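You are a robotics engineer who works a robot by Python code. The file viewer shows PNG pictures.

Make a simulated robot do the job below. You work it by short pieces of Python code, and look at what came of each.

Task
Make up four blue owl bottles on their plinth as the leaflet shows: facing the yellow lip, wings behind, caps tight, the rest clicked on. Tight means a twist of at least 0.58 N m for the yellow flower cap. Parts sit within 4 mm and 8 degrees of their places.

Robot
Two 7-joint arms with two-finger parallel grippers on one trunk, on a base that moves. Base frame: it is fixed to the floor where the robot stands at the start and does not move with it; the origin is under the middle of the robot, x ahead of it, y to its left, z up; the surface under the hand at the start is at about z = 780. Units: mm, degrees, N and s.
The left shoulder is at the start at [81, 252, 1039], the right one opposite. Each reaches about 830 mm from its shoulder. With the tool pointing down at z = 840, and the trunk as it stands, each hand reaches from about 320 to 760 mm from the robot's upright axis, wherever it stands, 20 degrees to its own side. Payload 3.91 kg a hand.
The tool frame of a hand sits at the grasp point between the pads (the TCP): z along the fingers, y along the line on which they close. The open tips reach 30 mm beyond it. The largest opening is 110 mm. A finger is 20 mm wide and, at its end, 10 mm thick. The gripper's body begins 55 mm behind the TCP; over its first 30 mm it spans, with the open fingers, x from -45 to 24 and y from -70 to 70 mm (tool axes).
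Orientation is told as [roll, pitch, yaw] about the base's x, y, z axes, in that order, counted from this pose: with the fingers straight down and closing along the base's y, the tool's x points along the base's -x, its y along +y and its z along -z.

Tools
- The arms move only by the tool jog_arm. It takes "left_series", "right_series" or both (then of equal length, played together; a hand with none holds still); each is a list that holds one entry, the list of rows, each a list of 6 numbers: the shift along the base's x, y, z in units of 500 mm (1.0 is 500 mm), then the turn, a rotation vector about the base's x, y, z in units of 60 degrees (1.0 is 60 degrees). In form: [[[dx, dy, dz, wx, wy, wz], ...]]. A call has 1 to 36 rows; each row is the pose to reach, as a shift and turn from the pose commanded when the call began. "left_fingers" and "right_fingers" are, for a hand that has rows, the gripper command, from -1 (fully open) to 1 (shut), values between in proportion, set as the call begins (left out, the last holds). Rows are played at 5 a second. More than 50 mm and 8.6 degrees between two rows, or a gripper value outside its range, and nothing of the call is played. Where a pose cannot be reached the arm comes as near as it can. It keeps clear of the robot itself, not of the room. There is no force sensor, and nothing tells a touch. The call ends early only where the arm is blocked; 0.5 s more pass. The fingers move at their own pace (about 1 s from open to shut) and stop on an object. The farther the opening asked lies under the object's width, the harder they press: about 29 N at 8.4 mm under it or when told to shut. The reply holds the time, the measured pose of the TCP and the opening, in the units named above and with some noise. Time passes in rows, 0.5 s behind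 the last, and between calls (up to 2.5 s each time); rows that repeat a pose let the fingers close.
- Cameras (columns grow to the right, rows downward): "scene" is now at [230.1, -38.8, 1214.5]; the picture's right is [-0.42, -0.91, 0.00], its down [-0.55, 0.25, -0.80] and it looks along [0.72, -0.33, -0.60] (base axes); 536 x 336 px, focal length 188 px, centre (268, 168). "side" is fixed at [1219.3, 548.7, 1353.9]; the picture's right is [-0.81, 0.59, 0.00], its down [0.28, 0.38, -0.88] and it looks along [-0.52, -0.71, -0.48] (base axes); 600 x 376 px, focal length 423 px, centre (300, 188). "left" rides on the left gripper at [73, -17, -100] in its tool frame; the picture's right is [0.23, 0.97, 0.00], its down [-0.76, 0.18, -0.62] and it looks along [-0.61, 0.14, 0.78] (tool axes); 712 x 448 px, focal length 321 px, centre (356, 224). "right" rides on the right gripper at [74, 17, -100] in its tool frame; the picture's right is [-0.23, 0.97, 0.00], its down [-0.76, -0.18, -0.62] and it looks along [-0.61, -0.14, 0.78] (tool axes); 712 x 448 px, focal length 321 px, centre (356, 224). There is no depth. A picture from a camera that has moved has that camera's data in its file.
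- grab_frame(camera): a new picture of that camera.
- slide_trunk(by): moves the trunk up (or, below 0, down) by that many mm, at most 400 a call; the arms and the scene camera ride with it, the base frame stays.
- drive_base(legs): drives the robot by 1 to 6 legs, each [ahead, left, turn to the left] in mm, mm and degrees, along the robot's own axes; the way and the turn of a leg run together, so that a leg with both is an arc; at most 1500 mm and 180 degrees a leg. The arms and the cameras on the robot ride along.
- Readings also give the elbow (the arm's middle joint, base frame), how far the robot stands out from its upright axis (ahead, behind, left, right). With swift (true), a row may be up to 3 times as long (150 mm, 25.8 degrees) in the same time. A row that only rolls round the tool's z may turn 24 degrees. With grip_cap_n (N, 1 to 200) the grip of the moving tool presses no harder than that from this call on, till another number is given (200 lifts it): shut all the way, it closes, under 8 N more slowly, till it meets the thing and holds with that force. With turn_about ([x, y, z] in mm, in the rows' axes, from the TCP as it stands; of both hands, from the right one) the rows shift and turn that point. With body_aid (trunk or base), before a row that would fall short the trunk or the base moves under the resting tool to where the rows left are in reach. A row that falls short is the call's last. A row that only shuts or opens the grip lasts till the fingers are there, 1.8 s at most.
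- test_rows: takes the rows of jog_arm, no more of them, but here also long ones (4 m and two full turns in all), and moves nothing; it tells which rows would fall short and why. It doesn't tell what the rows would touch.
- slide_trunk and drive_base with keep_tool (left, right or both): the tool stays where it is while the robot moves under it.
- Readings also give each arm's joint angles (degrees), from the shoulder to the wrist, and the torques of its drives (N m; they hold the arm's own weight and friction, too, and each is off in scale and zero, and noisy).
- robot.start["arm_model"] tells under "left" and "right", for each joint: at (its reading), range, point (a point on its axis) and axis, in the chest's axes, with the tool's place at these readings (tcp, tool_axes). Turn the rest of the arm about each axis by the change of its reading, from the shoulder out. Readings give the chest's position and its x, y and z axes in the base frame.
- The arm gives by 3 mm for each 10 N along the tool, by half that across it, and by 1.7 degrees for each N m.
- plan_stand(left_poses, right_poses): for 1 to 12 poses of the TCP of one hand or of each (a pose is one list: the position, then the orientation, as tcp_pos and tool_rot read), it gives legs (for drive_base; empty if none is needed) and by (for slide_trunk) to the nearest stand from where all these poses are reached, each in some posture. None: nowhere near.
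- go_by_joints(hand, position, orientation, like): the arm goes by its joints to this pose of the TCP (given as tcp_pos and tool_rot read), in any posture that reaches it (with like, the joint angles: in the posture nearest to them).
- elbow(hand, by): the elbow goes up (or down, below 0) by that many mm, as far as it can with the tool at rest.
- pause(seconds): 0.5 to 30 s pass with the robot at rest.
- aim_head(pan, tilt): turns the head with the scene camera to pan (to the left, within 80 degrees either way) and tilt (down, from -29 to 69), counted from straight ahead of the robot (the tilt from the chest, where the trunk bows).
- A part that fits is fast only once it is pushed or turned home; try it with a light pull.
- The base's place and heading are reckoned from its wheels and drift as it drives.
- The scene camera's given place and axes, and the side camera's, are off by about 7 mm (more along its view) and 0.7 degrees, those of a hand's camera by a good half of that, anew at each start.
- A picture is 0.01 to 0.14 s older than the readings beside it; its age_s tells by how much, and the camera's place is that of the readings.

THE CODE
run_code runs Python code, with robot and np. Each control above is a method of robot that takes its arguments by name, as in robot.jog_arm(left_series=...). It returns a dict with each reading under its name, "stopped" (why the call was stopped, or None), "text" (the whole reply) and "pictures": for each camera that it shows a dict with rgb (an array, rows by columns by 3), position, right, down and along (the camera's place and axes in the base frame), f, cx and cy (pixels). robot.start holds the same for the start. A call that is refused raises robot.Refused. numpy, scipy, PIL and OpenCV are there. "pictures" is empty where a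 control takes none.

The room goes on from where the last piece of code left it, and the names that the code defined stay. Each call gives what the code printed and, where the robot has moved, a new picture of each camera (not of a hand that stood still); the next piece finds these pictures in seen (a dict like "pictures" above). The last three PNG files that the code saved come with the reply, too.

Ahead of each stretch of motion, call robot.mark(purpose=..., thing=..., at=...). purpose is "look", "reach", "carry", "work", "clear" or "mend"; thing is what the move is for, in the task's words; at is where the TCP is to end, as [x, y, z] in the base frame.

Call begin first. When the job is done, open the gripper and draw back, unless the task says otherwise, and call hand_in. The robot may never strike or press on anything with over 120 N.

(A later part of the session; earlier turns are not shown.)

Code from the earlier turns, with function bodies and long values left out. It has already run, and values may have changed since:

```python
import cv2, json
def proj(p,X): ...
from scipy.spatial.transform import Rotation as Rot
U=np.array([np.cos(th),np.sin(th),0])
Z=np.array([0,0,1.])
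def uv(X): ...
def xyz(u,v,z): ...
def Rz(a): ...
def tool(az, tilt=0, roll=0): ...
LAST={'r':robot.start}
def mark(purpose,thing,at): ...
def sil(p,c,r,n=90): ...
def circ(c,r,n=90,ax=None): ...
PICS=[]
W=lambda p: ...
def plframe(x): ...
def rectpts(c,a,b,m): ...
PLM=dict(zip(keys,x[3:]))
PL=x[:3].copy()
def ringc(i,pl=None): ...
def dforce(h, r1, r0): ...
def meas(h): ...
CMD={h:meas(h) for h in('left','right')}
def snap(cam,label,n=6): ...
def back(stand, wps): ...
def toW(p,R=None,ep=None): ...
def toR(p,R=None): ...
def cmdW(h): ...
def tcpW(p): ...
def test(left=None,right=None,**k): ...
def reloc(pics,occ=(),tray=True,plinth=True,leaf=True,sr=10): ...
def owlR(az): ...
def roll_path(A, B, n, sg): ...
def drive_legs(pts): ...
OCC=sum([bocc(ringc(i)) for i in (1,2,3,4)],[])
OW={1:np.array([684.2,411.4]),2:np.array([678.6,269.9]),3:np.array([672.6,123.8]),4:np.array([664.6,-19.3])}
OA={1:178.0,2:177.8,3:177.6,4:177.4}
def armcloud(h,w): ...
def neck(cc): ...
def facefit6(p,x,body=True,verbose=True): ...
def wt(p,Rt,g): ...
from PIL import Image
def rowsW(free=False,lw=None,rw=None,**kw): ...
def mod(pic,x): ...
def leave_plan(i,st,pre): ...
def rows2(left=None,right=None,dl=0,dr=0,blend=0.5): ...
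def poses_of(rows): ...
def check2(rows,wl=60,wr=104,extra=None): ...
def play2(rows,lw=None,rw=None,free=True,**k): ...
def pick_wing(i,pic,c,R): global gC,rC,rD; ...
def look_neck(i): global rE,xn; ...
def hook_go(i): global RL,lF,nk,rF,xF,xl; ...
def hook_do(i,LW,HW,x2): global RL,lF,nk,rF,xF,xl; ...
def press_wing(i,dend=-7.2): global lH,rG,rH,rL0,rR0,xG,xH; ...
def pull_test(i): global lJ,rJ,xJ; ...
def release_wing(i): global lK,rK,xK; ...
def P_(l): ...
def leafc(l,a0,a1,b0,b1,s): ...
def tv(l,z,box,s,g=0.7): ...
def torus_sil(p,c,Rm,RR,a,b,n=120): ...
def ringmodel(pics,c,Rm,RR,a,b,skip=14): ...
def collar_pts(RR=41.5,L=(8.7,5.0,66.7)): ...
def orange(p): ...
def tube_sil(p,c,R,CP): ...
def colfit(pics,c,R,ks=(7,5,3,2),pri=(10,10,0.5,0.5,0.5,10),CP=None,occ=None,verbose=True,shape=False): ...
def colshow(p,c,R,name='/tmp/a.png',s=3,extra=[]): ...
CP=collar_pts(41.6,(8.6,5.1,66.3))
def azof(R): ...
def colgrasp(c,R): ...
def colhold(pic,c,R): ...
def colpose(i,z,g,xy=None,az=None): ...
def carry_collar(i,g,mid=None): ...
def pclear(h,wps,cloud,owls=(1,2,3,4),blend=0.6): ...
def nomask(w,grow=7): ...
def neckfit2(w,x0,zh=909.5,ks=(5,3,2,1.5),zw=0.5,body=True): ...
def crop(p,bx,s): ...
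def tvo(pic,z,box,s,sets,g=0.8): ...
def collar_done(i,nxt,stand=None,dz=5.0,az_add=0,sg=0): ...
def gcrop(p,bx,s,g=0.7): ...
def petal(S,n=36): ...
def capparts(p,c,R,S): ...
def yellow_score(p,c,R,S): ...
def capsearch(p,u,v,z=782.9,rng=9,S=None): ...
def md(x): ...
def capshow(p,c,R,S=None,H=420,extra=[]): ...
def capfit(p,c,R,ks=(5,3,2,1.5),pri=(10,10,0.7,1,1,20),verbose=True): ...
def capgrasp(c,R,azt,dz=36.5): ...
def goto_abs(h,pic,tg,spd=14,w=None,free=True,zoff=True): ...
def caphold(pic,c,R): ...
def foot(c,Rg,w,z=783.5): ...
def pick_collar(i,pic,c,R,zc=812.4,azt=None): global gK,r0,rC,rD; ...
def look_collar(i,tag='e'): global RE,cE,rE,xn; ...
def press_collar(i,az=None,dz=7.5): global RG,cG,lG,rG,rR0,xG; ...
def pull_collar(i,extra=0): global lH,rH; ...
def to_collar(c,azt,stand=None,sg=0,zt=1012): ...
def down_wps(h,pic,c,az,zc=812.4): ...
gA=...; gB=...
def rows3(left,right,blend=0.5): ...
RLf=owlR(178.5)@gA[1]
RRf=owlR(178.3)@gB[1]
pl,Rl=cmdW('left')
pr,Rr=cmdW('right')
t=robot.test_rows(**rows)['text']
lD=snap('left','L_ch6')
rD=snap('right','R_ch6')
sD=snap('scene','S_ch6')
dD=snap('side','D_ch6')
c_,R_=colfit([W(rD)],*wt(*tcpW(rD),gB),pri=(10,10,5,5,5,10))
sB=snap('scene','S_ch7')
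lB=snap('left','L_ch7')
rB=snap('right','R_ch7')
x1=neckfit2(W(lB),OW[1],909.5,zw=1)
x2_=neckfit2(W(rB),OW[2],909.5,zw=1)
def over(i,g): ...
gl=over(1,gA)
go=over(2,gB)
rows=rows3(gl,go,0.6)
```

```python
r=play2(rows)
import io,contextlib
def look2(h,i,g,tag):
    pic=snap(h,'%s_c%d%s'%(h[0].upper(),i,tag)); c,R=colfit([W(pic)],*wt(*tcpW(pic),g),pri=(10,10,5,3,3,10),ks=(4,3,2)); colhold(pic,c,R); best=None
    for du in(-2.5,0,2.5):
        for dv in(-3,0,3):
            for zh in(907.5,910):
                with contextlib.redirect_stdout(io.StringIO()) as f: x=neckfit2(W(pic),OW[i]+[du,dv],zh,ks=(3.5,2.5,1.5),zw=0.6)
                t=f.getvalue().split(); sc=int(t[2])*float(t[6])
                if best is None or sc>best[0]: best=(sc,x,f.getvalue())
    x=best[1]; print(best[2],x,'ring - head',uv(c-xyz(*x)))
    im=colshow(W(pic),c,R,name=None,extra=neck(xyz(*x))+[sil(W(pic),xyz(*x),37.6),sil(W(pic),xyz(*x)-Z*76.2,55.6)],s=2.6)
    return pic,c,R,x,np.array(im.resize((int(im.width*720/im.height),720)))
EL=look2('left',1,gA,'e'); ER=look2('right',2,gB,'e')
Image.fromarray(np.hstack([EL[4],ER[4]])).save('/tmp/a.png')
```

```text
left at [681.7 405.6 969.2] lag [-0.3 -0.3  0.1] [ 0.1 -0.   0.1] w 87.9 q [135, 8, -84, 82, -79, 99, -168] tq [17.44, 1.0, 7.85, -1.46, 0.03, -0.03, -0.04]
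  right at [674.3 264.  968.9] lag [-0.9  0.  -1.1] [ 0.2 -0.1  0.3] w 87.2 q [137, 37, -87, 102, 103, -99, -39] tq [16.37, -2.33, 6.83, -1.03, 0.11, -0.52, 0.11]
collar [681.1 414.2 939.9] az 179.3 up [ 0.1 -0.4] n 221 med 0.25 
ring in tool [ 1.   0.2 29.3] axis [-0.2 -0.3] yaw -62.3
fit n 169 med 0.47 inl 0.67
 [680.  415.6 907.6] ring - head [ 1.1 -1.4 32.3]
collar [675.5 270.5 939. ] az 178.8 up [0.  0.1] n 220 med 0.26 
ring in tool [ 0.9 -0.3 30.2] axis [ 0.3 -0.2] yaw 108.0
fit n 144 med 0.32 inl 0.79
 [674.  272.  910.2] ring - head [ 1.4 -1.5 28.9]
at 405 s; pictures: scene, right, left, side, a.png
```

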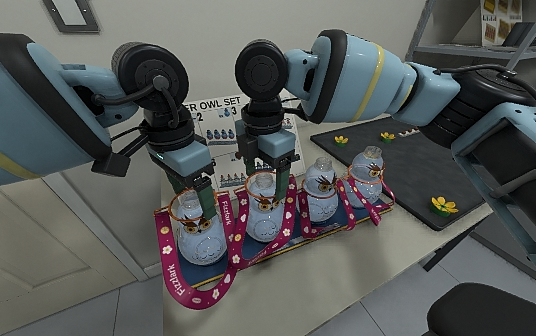

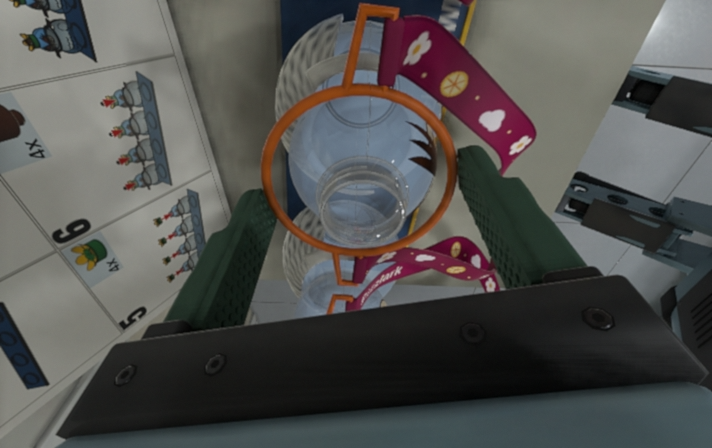

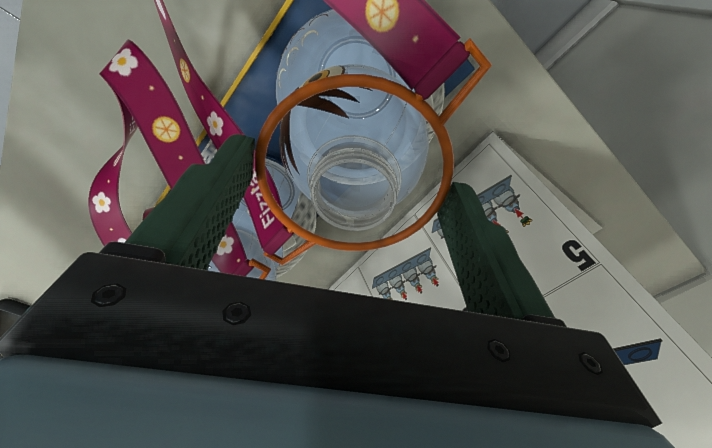

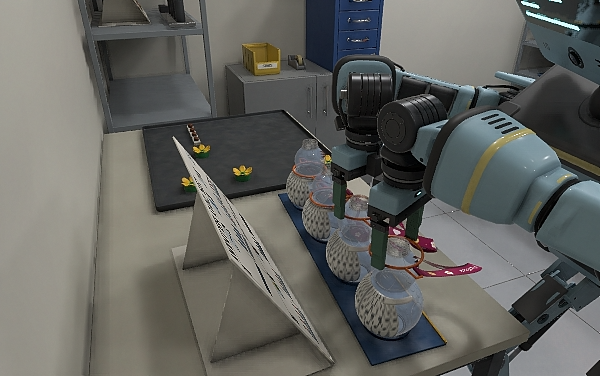

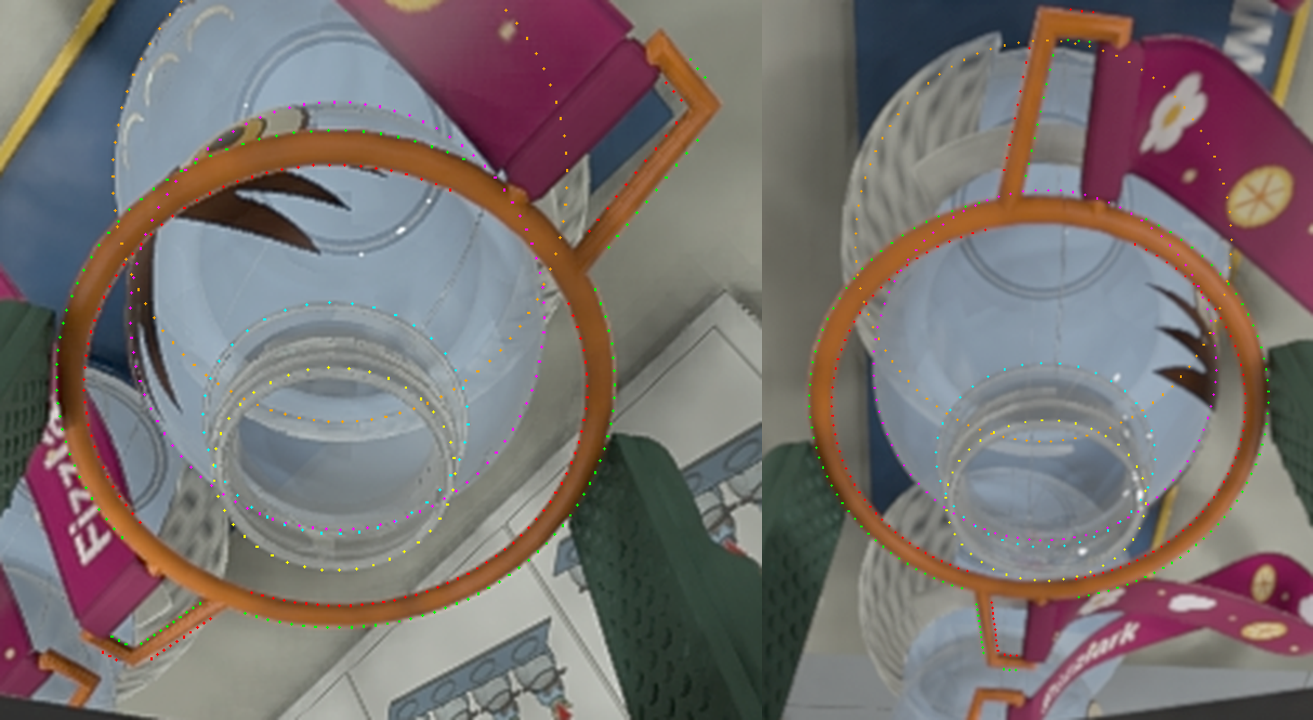

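```python
def press_wps(h,E,i,tg,dz=9.0):
    pic,c,R,x,_=E; pc,Rc=cmdW(h); e=uv(c-xyz(*x)); d=xyz(tg[0]-e[0],tg[1]-e[1],0); Rn=Rz(OA[i]-azof(R))@Rc; D=e[2]+76.2-49.3
    return [(pc+d-Z*10,Rn,10),(pc+d-Z*(D-5),Rn,10),(pc+d-Z*(D+dz),Rn,3.5)]
gl=press_wps('left',EL,1,(0.4,-0.8)); go=press_wps('right',ER,2,(0.1,0.8)); rows=rows3(gl,go,0.2); t=robot.test_rows(**rows)['text']; print(t); assert 'every row' in t
rR0=LAST['r']; mark('work','collars onto owls 1 and 2',toR(go[-1][0]+Z*9))
r=play2(rows,free=False); print(dforce('left',r,rR0),dforce('right',r,rR0))
lG=snap('left','L_c1g'); rG=snap('right','R_c2g'); sG=snap('scene','S_c12g')
for pic,g,E in((lG,gA,EL),(rG,gB,ER)):
    c_,R_=colfit([W(pic)],*wt(*tcpW(pic),g),pri=(10,10,5,3,3,10),ks=(4,3,2)); colhold(pic,c_,R_)
    x=neckfit2(W(pic),E[3][:2],E[3][2]-1,ks=(3,2,1.5)); print(x,'ring - body',uv(c_-xyz(*x)+Z*76.2))
```

```text
every row is in reach
  left at [679.6 406.8 912. ] lag [-1.7  0.4 11. ] [-0.3 -0.6  0.2] w 88.2 q [131, 9, -88, 86, -83, 93, -167] tq [7.23, -1.9, 1.17, 1.39, 0.78, 0.01, 0.14]
  right at [672.4 266.6 912.7] lag [-1.1  0.4  7.8] [-0.4 -0.1 -0.1] w 87.2 q [133, 37, -91, 105, 98, -94, -37] tq [8.56, -3.03, 3.26, 0.14, 0.05, 0.57, -0.03]
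[ -7.1  -1.1 -22.1   0.   -0.6   0.2] [ -0.4   1.5 -16.8   0.7  -0.5   0.2]
collar [679.1 415.2 882.8] az 178.9 up [-0.7  0.2] n 172 med 0.2 
ring in tool [ 1.   0.1 29.2] axis [ 0.1 -0.3] yaw -62.3
fit n 78 med 0.95 inl 0.4
[680.5 414.3 905.2] ring - body [-1.4  0.9 53.8]
collar [673.4 272.9 882.7] az 178.2 up [ 0.  -0.2] n 164 med 0.22 
ring in tool [ 0.9 -0.2 30. ] axis [ 1.1 -0.1] yaw 108.0
fit n 99 med 0.33 inl 0.79
[673.6 272.2 908.5] ring - body [-0.2  0.7 50.4]
at 407 s; pictures: scene, right, left, side
```

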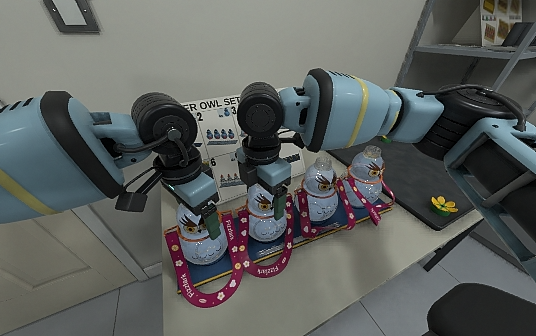

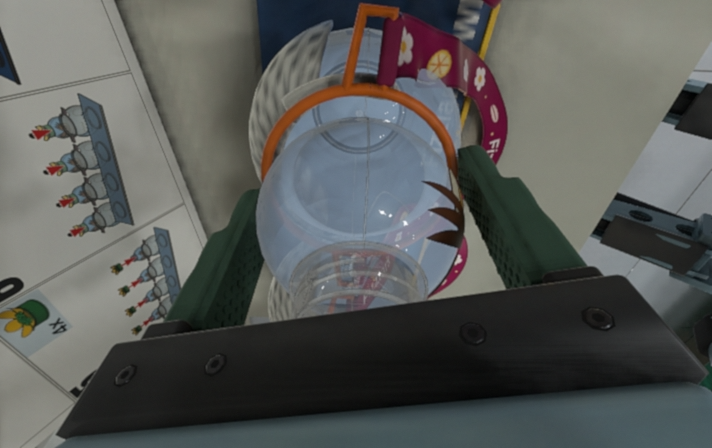

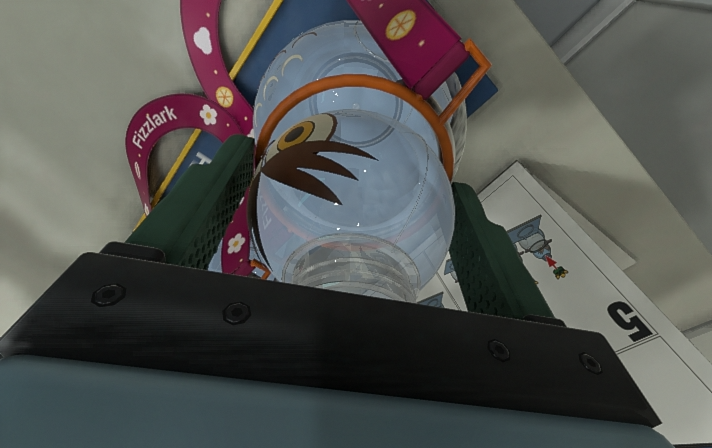

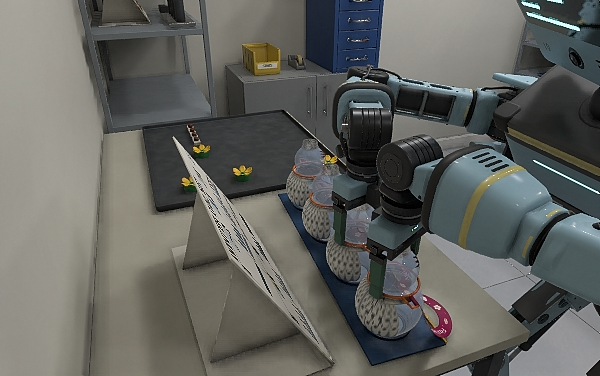

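```python
print(cmdW('left'), cmdW('right'))
```

```text
(array([768.7, 210.3, 901. ]), array([[-0.2,  1. , -0. ],
       [ 1. ,  0.2,  0. ],
       [ 0. , -0. , -1. ]])) (array([723.2,  77.5, 904.9]), array([[ 0., -1.,  0.],
       [-1., -0., -0.],
       [ 0., -0., -1.]]))
at 407 s; pictures: none, as the robot has not moved
```

```python
pcL,RcL=cmdW('left'); pcR,RcR=cmdW('right')
pmL,_=toW(*meas('left')); pmR,_=toW(*meas('right'))
lagL=pmL-pcL; lagR=pmR-pcR
print(uv(lagL),uv(lagR))
mark('work','collars: press home and light pull',toR(pcR+Z*(lagR[2]+4.5)))
rl=[(pcL,RcL)]*2+[(pcL+Z*lagL[2]*0.6,RcL),(pcL+Z*(lagL[2]+1.5),RcL),(pcL+Z*(lagL[2]+4.5),RcL)]
rr=[(pcR-Z*2.5,RcR)]*2+[(pcR+Z*lagR[2]*0.6,RcR),(pcR+Z*(lagR[2]+1.5),RcR),(pcR+Z*(lagR[2]+4.5),RcR)]
r=rowsW(left=rl,right=rr)
print(dforce('left',r,rR0),dforce('right',r,rR0))
rH=snap('right','R_c2h'); lH=snap('left','L_c1h'); sH=snap('side','S_c12h'); cH=snap('scene','C_c12h')
Image.fromarray(np.vstack([np.hstack([gcrop(p,(180,0,540,320),2.0,0.85) for p in(lG,lH)]),np.hstack([gcrop(p,(180,0,540,320),2.0,0.85) for p in(rG,rH)])])).save('/tmp/a.png')
```

```text
[-1.7  0.4 11. ] [-1.1  0.4  7.8]
  left at [680.7 406.2 917.1] lag [-0.6 -0.3  0.6] [-0.   0.1  0.1] w 87.9 q [131, 9, -88, 85, -83, 94, -168] tq [18.02, -0.46, 8.24, -0.71, 0.08, -0.1, 0.01]
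  right at [673.5 268.4 916.9] lag [ 0.   2.2 -0.3] [-0.3  0.1 -0.1] w 87.2 q [133, 37, -90, 105, 98, -94, -37] tq [17.09, -1.84, 7.3, -0.57, 0.0, -0.48, 0.08]
[-2.  -2.2  0.9  0.3 -0.3  0. ] [-2.1 -1.4  1.   0.3 -0.5  0. ]
at 409 s; pictures: scene, right, left, side, a.png
```

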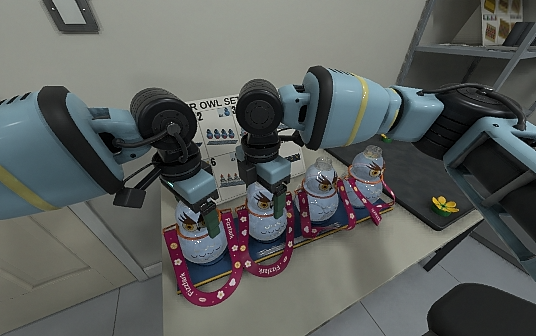

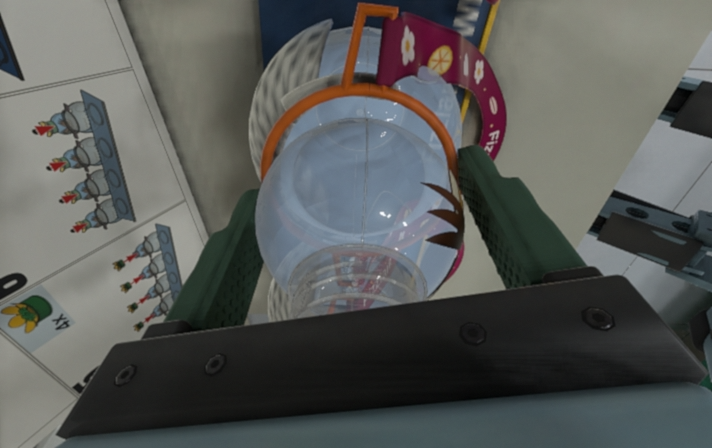

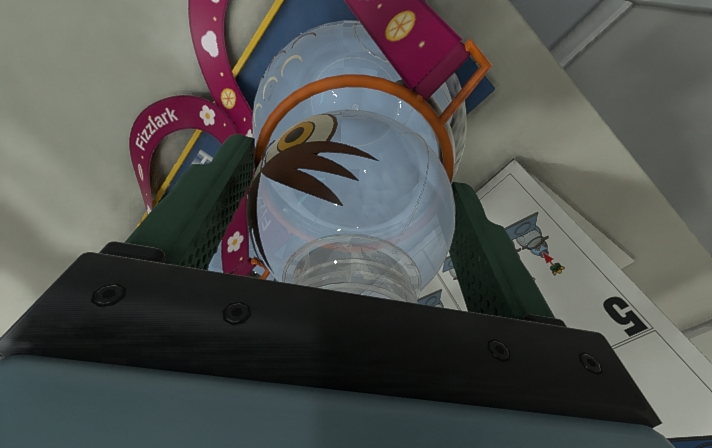

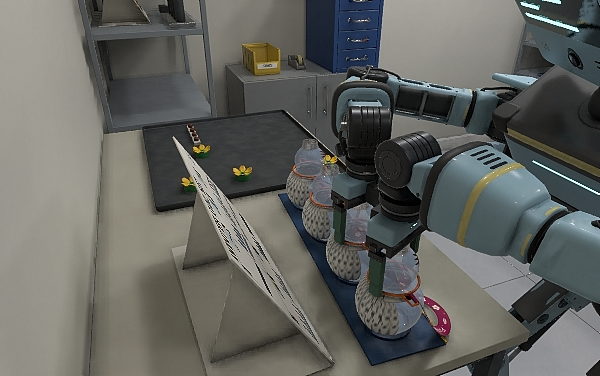

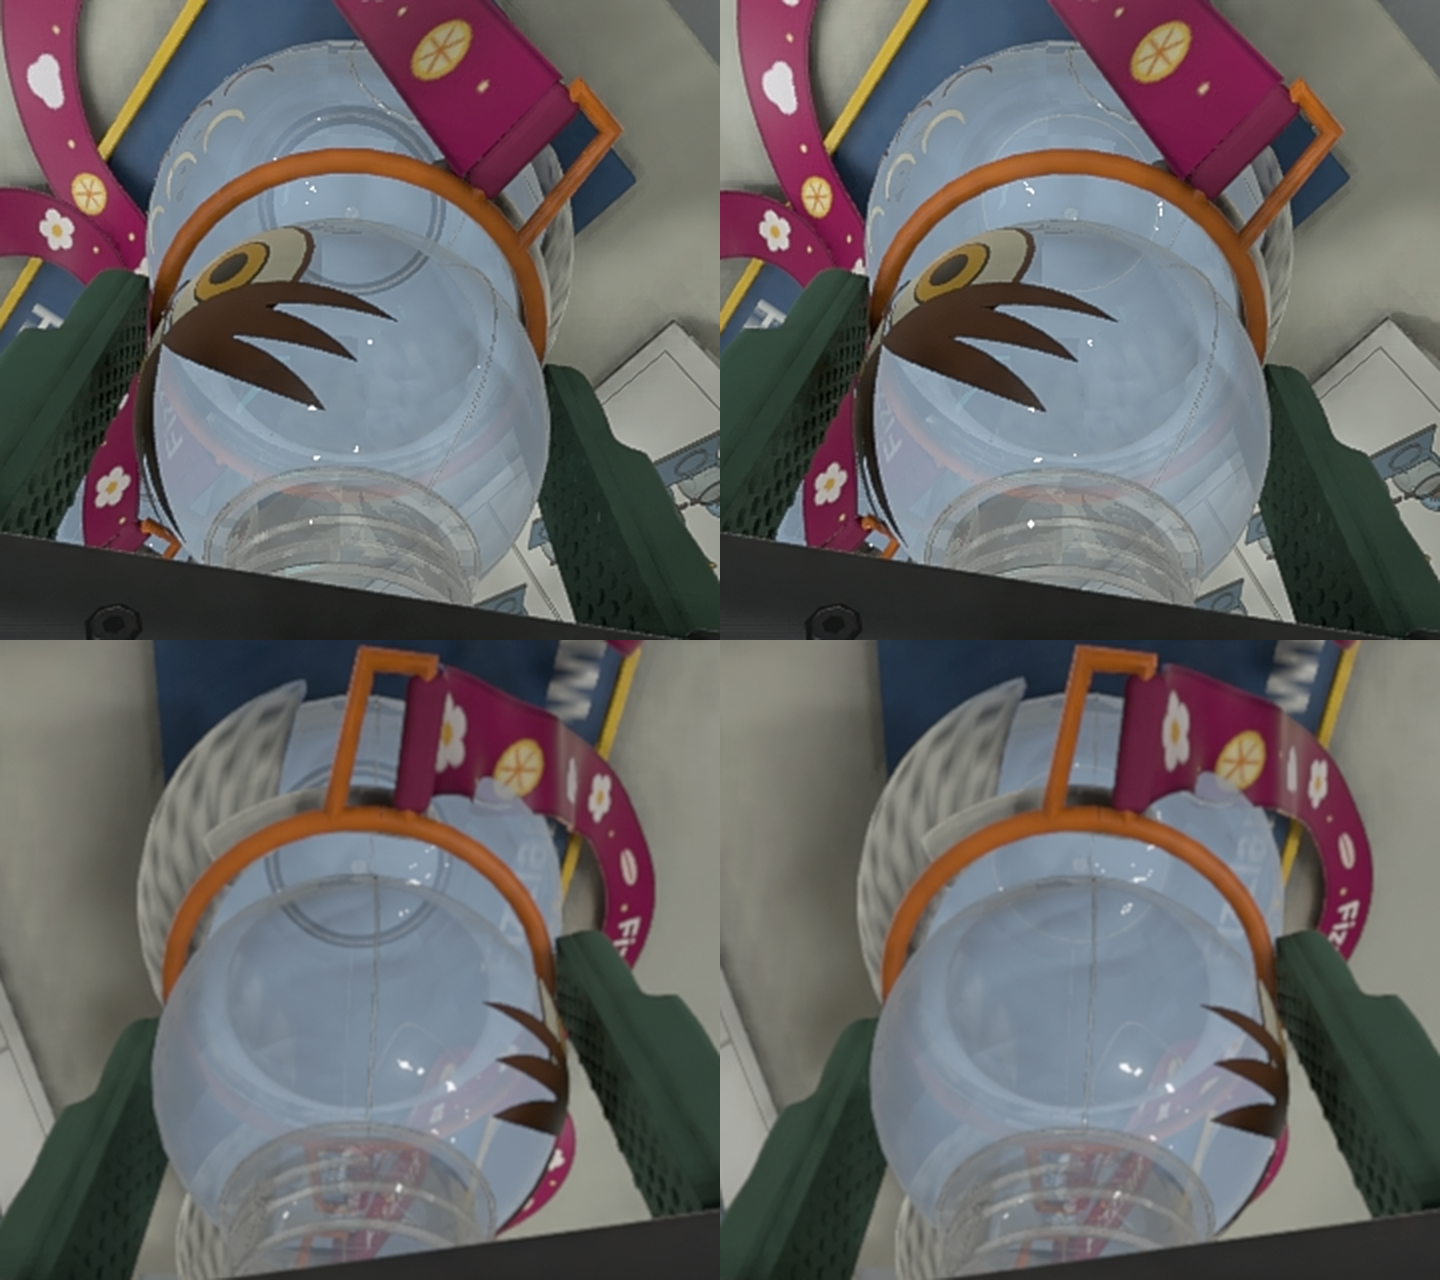

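```python
print(PL,PLM)
c,a,b=plframe(PL)
Xr,side,k=rectpts(c,a,b,PLM)
ims=[]
for pic,i in ((lG,1),(rG,2)):
    w=W(pic); cc=ringc(i); u0,v0=uv(cc)[:2]
    cc=np.r_[cc[:2],781.5]
    ims.append(tvo(w,781.5,(u0-100,u0+100,v0-60,v0+140),4,[Xr,circ(cc,30,60),[cc]]))
Image.fromarray(np.hstack(ims)).save('/tmp/a.png')
```

```text
[674.5 196.9  -2.3] {'pitch': np.float64(143.59006329051186), 'zt': np.float64(788.3976540059123), 'zp': np.float64(781.3452990722498), 'hl': np.float64(289.69886782491886), 'back': np.float64(65.01117877005865), 'ri': np.float64(39.364620617052125), 'ro': np.float64(43.03656267001868)}
at 409 s; pictures: a.png
```

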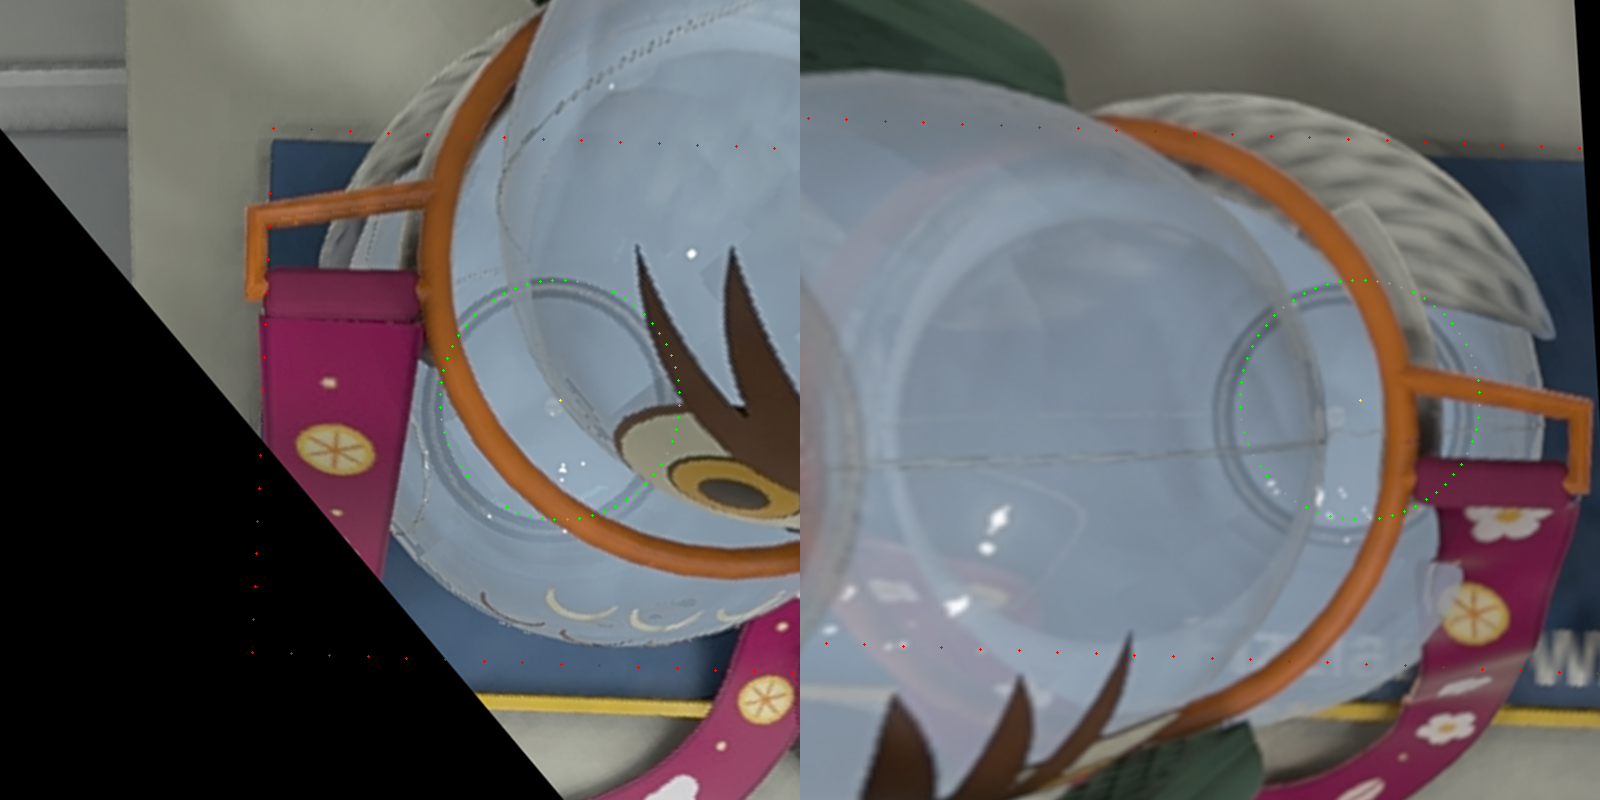

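```python
CAPS={'A':(531,-208),'B':(796.5,-218),'C':(947,-206),'D':(886.5,-420)}
for p in PICS[-32:]:
    if p['cam']=='side': continue
    w=W(p); s=''
    for k,(u,v) in CAPS.items():
        X=xyz(u,v,800); d=(X-w['position'])@w['along']
        if d<30: continue
        q=proj(w,X[None])[0]; H,Wd=p['rgb'].shape[:2]
        if 15<q[0]<Wd-15 and 15<q[1]<H-15 and (p['cam']=='scene' or q[1]<280): s+=' %s(%d,%d d%d)'%(k,q[0],q[1],d)
    print(p['label'],s)
```

```text
S_cAm  A(344,235 d454) B(292,172 d651) C(270,152 d757) D(323,147 d782)
S_ch1  A(208,299 d349) B(194,201 d545) C(185,173 d651) D(249,167 d677)
L_ch1  A(617,259 d371) B(527,79 d455) D(601,31 d538)
R_ch1 
L_ch2  B(20,96 d154)
R_ch2  D(101,211 d196)
S_ch2  A(208,299 d350) B(195,201 d547) C(185,173 d653) D(249,167 d679)
L_ch3 
R_ch3 
L_ch4 
R_ch4 
L_ch5  B(255,196 d390) C(213,267 d467) D(52,151 d354)
R_ch5  A(517,232 d424) D(196,205 d398)
S_ch5  A(208,299 d348) B(195,201 d545) C(185,173 d651) D(249,167 d677)
L_ch6  A(330,47 d294) B(494,206 d404) C(564,257 d458)
R_ch6  A(373,223 d417) B(163,206 d404) C(46,208 d407)
S_ch6  A(208,299 d349) B(195,201 d545) C(185,173 d651) D(249,167 d677)
S_ch7  A(443,205 d525) B(370,157 d723) C(340,140 d829) D(387,136 d853)
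L_ch7 
R_ch7 
L_c1e 
R_c2e 
L_c1g 
R_c2g 
S_c12g  A(443,205 d526) B(370,157 d724) C(340,140 d831) D(387,136 d854)
R_c2h 
L_c1h 
C_c12h  A(444,205 d524) B(370,156 d722) C(341,140 d828) D(387,136 d852)
at 409 s; pictures: none, as the robot has not moved
```

```python
ims=[]
for lab,k in (('L_ch6','A'),('R_ch6','A'),('R_ch5','A'),('L_ch6','B'),('L_ch5','B'),('L_ch5','C'),('R_ch2','D'),('R_ch5','D')):
    w=W(P_(lab)); b=capsearch(w,*CAPS[k]); print(lab,k,np.round(b,1))
    c,R=capfit(w,xyz(b[1],b[2],782.9),owlR(b[3]),verbose=False); print('   ',uv(c),round(azof(R)%60,1))
    ims.append(cv2.resize(capshow(w,c,R),(380,380)))
Image.fromarray(np.vstack([np.hstack(ims[:4]),np.hstack(ims[4:])])).save('/tmp/a.png')
```

```text
L_ch6 A [   0.7  528.  -205.    13. ]
    [ 528.  -205.1  783.2] 13.2
R_ch6 A [   0.8  528.  -203.    13. ]
    [ 527.7 -202.9  783. ] 13.1
Traceback (most recent call last):
  File "code291", line 3, in <module>
    w=W(P_(lab)); b=capsearch(w,*CAPS[k]); print(lab,k,np.round(b,1))
                    ~~~~~~~~~^^^^^^^^^^^^
  File "code246", line 29, in capsearch
    if az_ is None: u,v=best[1:3]; az_=best[3]+np.arange(-6,7,3.)
                    ^^^
ValueError: not enough values to unpack (expected 2, got 0)
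at 409 s; pictures: none, as the robot has not moved
```

```python
ims=[]
for lab,k in (('L_ch6','A'),('R_ch6','A'),('L_ch6','B'),('L_ch5','B'),('R_ch6','B'),('L_ch5','C'),('R_ch2','D'),('R_ch5','D')):
    w=W(P_(lab))
    try: b=capsearch(w,*CAPS[k])
    except Exception as e: print(lab,k,'none'); continue
    print(lab,k,np.round(b,1))
    c,R=capfit(w,xyz(b[1],b[2],782.9),owlR(b[3]),verbose=False); print('   ',uv(c),round(azof(R)%60,1))
    ims.append(cv2.resize(capshow(w,c,R),(380,380)))
while len(ims)<8: ims.append(ims[0]*0)
Image.fromarray(np.vstack([np.hstack(ims[:4]),np.hstack(ims[4:])])).save('/tmp/a.png')
```

```text
L_ch6 A [   0.7  528.  -205.    13. ]
    [ 528.  -205.1  783.2] 13.2
R_ch6 A [   0.8  528.  -203.    13. ]
    [ 527.7 -202.9  783. ] 13.1
L_ch6 B [   0.9  793.5 -219.    17. ]
    [ 794.4 -219.5  782.9] 17.7
L_ch5 B [   0.1  807.5 -229.    53. ]
    [ 802.9 -228.1  782.9] 56.8
R_ch6 B [   0.9  793.5 -216.    20. ]
    [ 793.5 -214.8  783. ] 18.3
L_ch5 C [   0.9  939.  -202.    53. ]
    [ 939.8 -202.6  782.9] 53.0
R_ch2 D [   0.9  882.5 -417.    23. ]
    [ 883.1 -416.5  782.5] 22.9
R_ch5 D [   0.9  882.5 -417.    23. ]
    [ 882.5 -416.9  782.9] 22.9
at 409 s; pictures: a.png
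```

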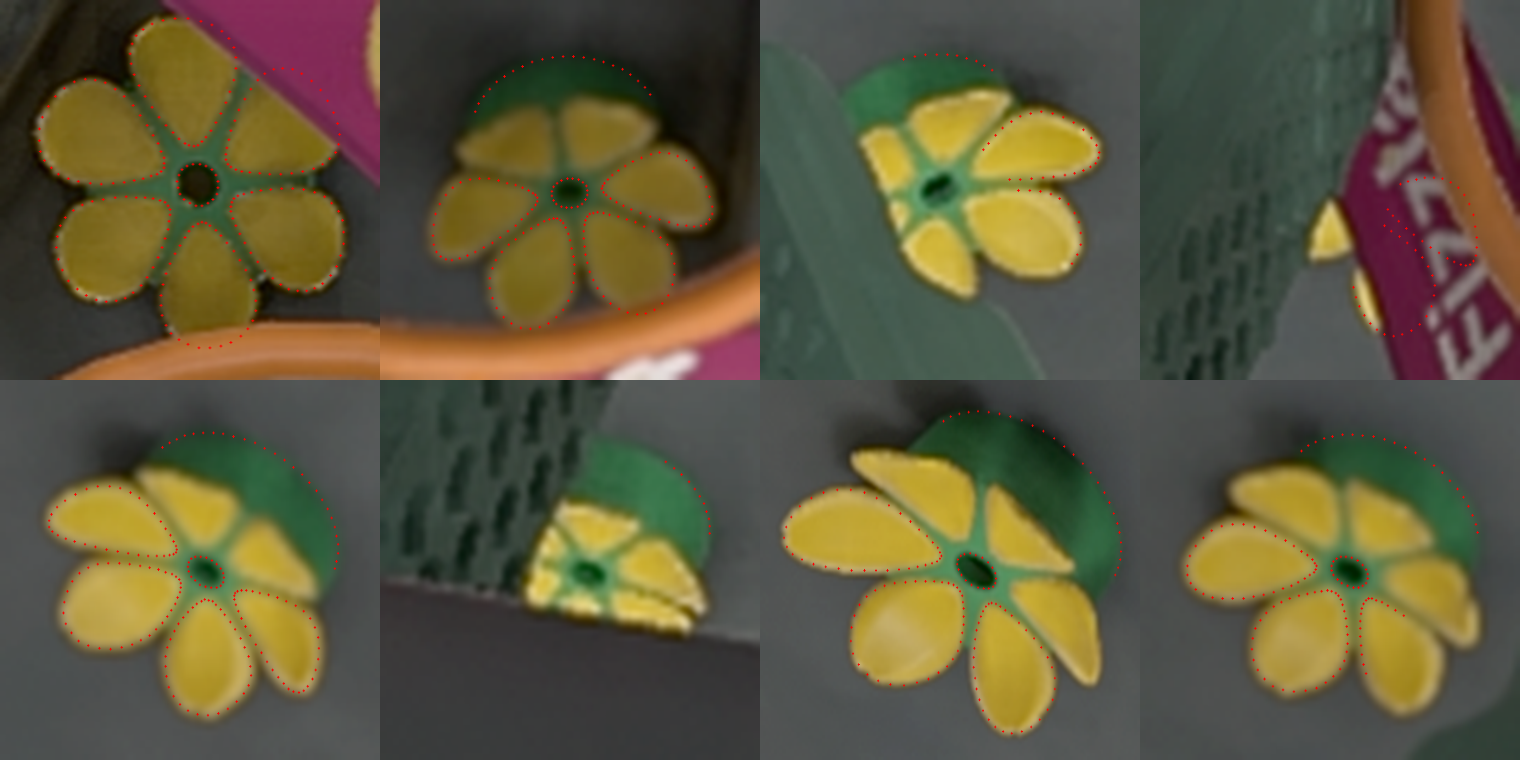

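```python
pL_,RL_=cmdW('left'); pR_,RR_=cmdW('right')
dL=xyz(-0.5,-2,0); dR=xyz(1.3,-3.5,0)
mark('carry','bottles with collars: set back down centred in their rings',toR(pR_+dR-Z*5.5))
r=rowsW(left=[(pL_+dL*0.8-Z*2,RL_),(pL_+dL-Z*5.8,RL_)],right=[(pR_+dR*0.8-Z*2,RR_),(pR_+dR-Z*5.5,RR_)])
print(dforce('left',r,rR0),dforce('right',r,rR0))
rI=snap('right','R_c2i'); lI=snap('left','L_c1i')
ims=[]
for pic,i in ((lI,1),(rI,2)):
    w=W(pic); cc=ringc(i); u0,v0=uv(cc)[:2]
    cc=np.r_[cc[:2],781.5]
    ims.append(tvo(w,781.5,(u0-100,u0+100,v0-60,v0+140) if i==1 else (u0-100,u0+100,v0-120,v0+80),4,[Xr,circ(cc,30,60),[cc]]))
Image.fromarray(np.hstack(ims)).save('/tmp/a.png')
```

```text
left at [679.2 404.9 911.5] lag [-1.6  0.4  0.8] [0.1 0.1 0.1] w 87.9 q [131, 8, -88, 85, -83, 94, -167] tq [17.56, 0.18, 7.68, -0.09, 0.01, -0.1, 0.06]
  right at [674.9 263.9 913. ] lag [0.2 1.2 1.4] [-0.2  0.1 -0.1] w 87.2 q [133, 38, -90, 105, 98, -94, -38] tq [15.79, -1.44, 6.53, 0.16, 0.05, -0.38, 0.06]
[-4.5  0.5 -0.8 -0.1 -0.9  0.1] [-4.6 -2.7 -2.1  0.6 -0.9  0.1]
at 410 s; pictures: scene, right, left, side, a.png
```

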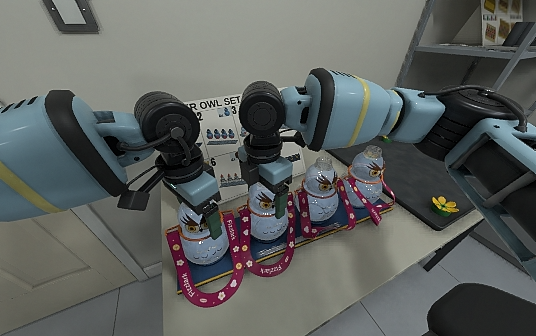

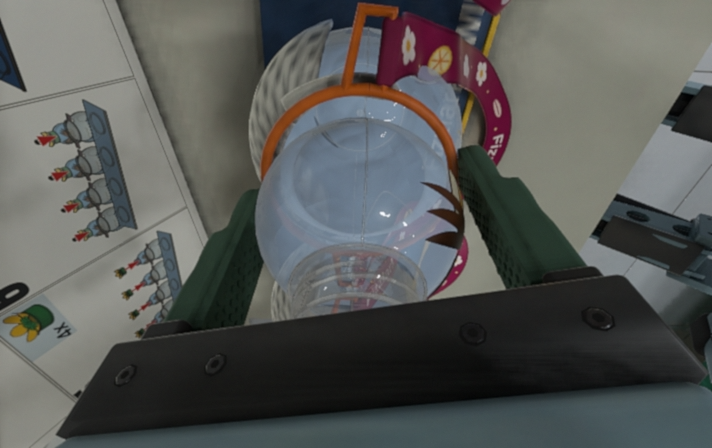

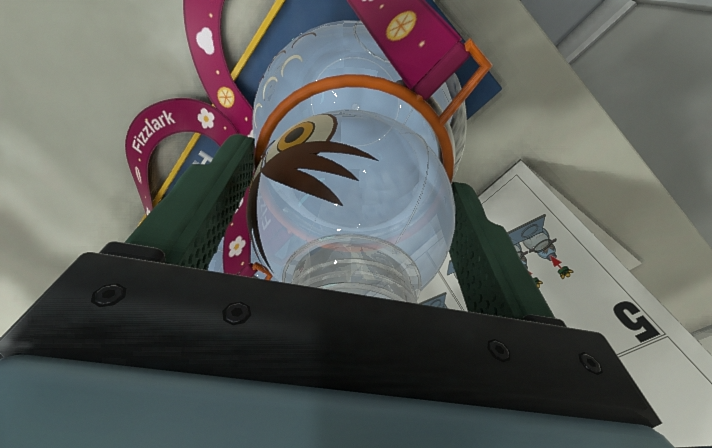

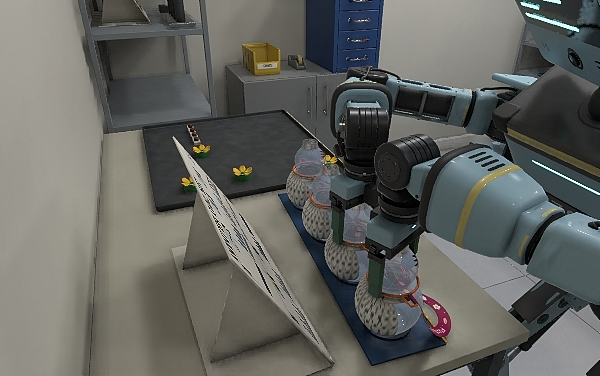

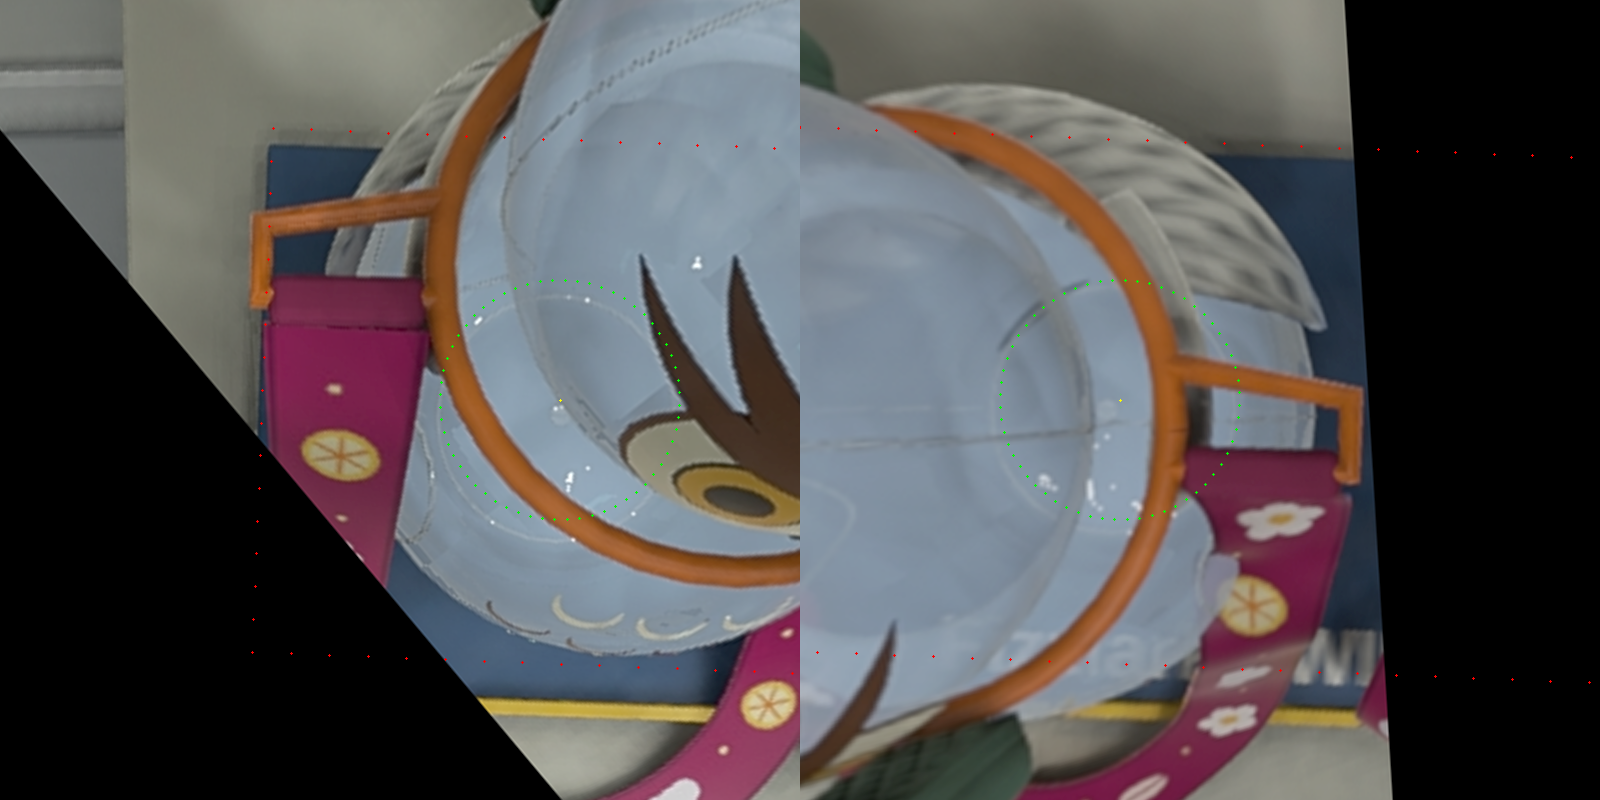

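```python
OW[1]=np.array([679.5,412.0]); OW[2]=np.array([675.0,270.5]); print(OW,OA)
pL_,RL_=cmdW('left'); pR_,RR_=cmdW('right')
def headpose(i,az=-20,tilt=84,back=8,z=910):
    R=tool(az,tilt,180); return xyz(*OW[i],z)-R[:,2]*back,R
def leftpath(az,tilt=84):
    ph,Rh=headpose(1,az,tilt)
    Rs,ro=roll_path(RL_,Rh,6,-1)
    up=pL_+Z*95
    pre=ph-Rh[:,2]*75+Z*8
    pts=[up+(xyz(585,455,1010)-up)*0.5+Z*8, xyz(585,455,1008), xyz(575,457,990),xyz(578,455,965),xyz(590,448,940),pre]
    return [(up,RL_,25)]+[(p,R) for p,R in zip(pts,Rs)]+[(ph,Rh,20)],ro
for az in (-10,-20,-30):
    wl,ro=leftpath(az); print(az,ro)
    test(left=wl)
cA=xyz(528,-204,783); RA_=owlR(13)
gp,gR=capgrasp(cA,RA_,133)
wr=[(pR_+Z*95,RR_,25),(xyz(610,60,1030),tool(115)),(xyz(535,-170,960),tool(130)),(gp+Z*70,gR,25)]
test(right=wr)
Image.fromarray(np.hstack([tvo(W(P_(l)),790,(440,640,-320,-100),3.5,[circ(cA+Z*7,47,40)]) for l in ('L_ch6','R_ch6')])).save('/tmp/a.png')
```

```text
{1: array([679.5, 412. ]), 2: array([675. , 270.5]), 3: array([671., 123.]), 4: array([662.6, -19.4])} {1: 178.8, 2: 178.5, 3: 178.3, 4: 178.7}
-10 -233.47657308635073
43 rows: left hand would fall short: row 21, 22, 23, 24, 25, 26, 27, 28, 29, 30, 31, 32, 33 (row 21: the arm would meet the robot's body; short by 3.0 mm and 4.0 degrees; another posture of the arm reaches the last pose; with body_aid the robot looks for a place from which the rows are in reach)
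-20 -223.43762849265352
42 rows: left hand would fall short: row 23, 24, 25, 26, 27, 28, 29, 30, 31, 34, 35, 36 (row 23: joint 4 at its end (1 is at the shoulder); short by 5.0 mm and 7.0 degrees; another posture of the arm reaches the last pose; with body_aid the robot looks for a place from which the rows are in reach)
-30 -213.401795322147
40 rows: left hand would fall short: row 22, 23, 24, 25, 26, 27, 28, 29, 30, 31, 32, 33, 34, 35, 36 (row 22: joint 4 at its end (1 is at the shoulder); short by 3.0 mm and 4.0 degrees; another posture of the arm reaches the last pose; with body_aid the robot looks for a place from which the rows are in reach)
20 rows: every row is in reach
at 410 s; pictures: scene, side, a.png
```

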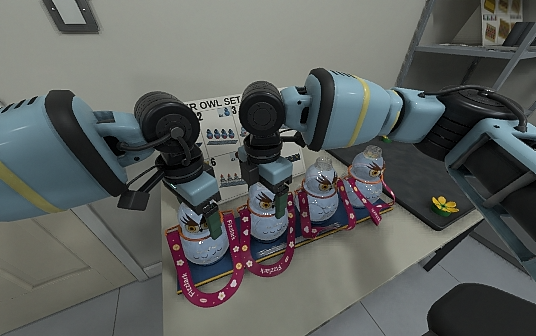

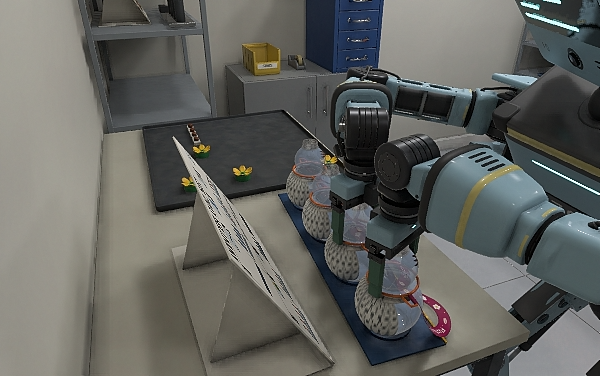

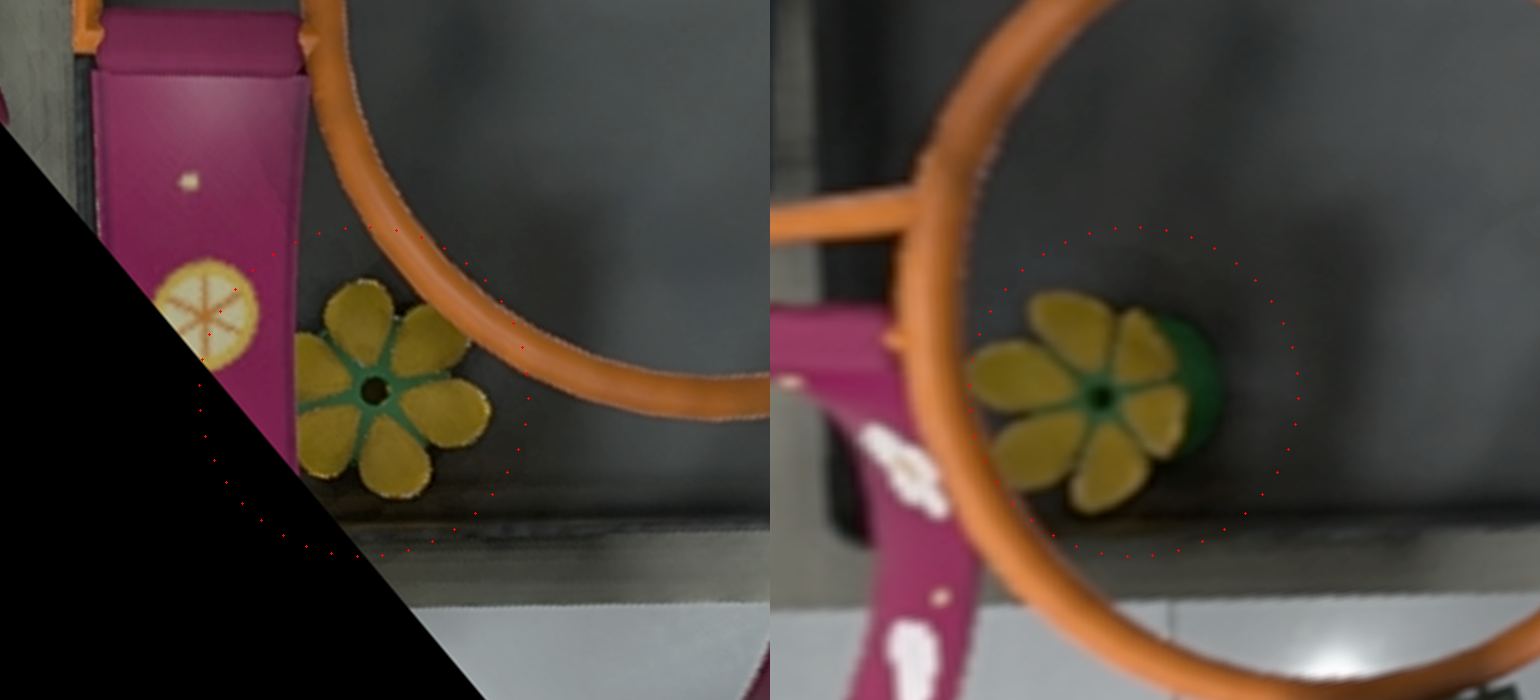

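```python
def tlong(**kw):
    rows={}
    for h,w in kw.items():
        p0,R0=CMD[h]; rr=[]
        for a in w:
            p,R=toR(a[0],a[1]); rr.append([float(t) for t in np.r_[(p-p0)/500,np.degrees(Rot.from_matrix(R@R0.T).as_rotvec())/60]])
        rows[h+'_series']=[rr]
    try: return robot.test_rows(**rows)['text']
    except robot.Refused as e: return 'REF '+str(e)
def leftpath(az,stand,tilt=84,i=1):
    ph,Rh=headpose(i,az,tilt)
    Rs,ro=roll_path(RL_,Rh,6,-1)
    up=pL_+Z*95
    pre=ph-Rh[:,2]*70+Z*4
    end=back(stand,[(pre,Rh),(ph,Rh)])
    pre2=end[0][0]
    pts=[up+(pre2-up)*np.array([a,a,b]) for a,b in ((0.35,-0.1),(0.7,0),(0.95,0.2),(1.05,0.5),(1.05,0.8),(1,1))]
    return [(up,RL_,25)]+[(p,R) for p,R in zip(pts,Rs)]+[end[1]]
for su in (130,90,50):
    for sv in (425,380,330):
        for az in (-10,-25):
            t=tlong(left=leftpath(az,(su,sv))); print(su,sv,az,t[:170])
```

```text
130 425 -10 left hand would fall short: row 6, 7, 8 (row 6: joint 7 at its end (1 is at the shoulder); short by 10.0 mm and 136.0 degrees; another posture of the arm reaches the last
130 425 -25 left hand would fall short: row 6, 7, 8 (row 6: joint 7 at its end (1 is at the shoulder); short by 12.0 mm and 146.0 degrees; another posture of the arm reaches the last
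130 380 -10 left hand would fall short: row 6, 7, 8 (row 6: joint 7 at its end (1 is at the shoulder); short by 10.0 mm and 136.0 degrees; another posture of the arm reaches the last
130 380 -25 left hand would fall short: row 6, 7, 8 (row 6: joint 7 at its end (1 is at the shoulder); short by 12.0 mm and 148.0 degrees; another posture of the arm reaches the last
130 330 -10 left hand would fall short: row 6, 7, 8 (row 6: joint 7 at its end (1 is at the shoulder); short by 11.0 mm and 140.0 degrees; another posture of the arm reaches the last
130 330 -25 left hand would fall short: row 6, 7, 8 (row 6: joint 7 at its end (1 is at the shoulder); short by 12.0 mm and 153.0 degrees; another posture of the arm reaches the last
90 425 -10 left hand would fall short: row 6, 7, 8 (row 6: joint 7 at its end (1 is at the shoulder); short by 11.0 mm and 146.0 degrees; another posture of the arm reaches the last
90 425 -25 left hand would fall short: row 6, 7, 8 (row 6: joint 7 at its end (1 is at the shoulder); short by 12.0 mm and 157.0 degrees; another posture of the arm reaches the last
90 380 -10 left hand would fall short: row 6, 7, 8 (row 6: joint 7 at its end (1 is at the shoulder); short by 11.0 mm and 147.0 degrees; another posture of the arm reaches the last
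90 380 -25 left hand would fall short: row 6, 7, 8 (row 6: joint 7 at its end (1 is at the shoulder); short by 12.0 mm and 160.0 degrees; another posture of the arm reaches the last
90 330 -10 left hand would fall short: row 6, 7, 8 (row 6: joint 7 at its end (1 is at the shoulder); short by 11.0 mm and 149.0 degrees; another posture of the arm reaches the last
90 330 -25 left hand would fall short: row 6, 7, 8 (row 6: joint 7 at its end (1 is at the shoulder); short by 13.0 mm and 164.0 degrees; another posture of the arm reaches the last
50 425 -10 left hand would fall short: row 6, 7, 8 (row 6: joint 7 at its end (1 is at the shoulder); short by 12.0 mm and 155.0 degrees; another posture of the arm reaches the last
50 425 -25 left hand would fall short: row 6, 7, 8 (row 6: joint 7 at its end (1 is at the shoulder); short by 13.0 mm and 168.0 degrees; another posture of the arm reaches the last
50 380 -10 left hand would fall short: row 6, 7, 8 (row 6: joint 7 at its end (1 is at the shoulder); short by 12.0 mm and 156.0 degrees; another posture of the arm reaches the last
50 380 -25 left hand would fall short: row 6, 7, 8 (row 6: joint 7 at its end (1 is at the shoulder); short by 13.0 mm and 170.0 degrees; another posture of the arm reaches the last
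50 330 -10 left hand would fall short: row 6, 7, 8 (row 6: joint 7 at its end (1 is at the shoulder); short by 12.0 mm and 160.0 degrees; another posture of the arm reaches the last
50 330 -25 left hand would fall short: row 6, 7, 8 (row 6: joint 7 at its end (1 is at the shoulder); short by 13.0 mm and 175.0 degrees; another posture of the arm reaches the last
at 410 s; pictures: scene, side
```

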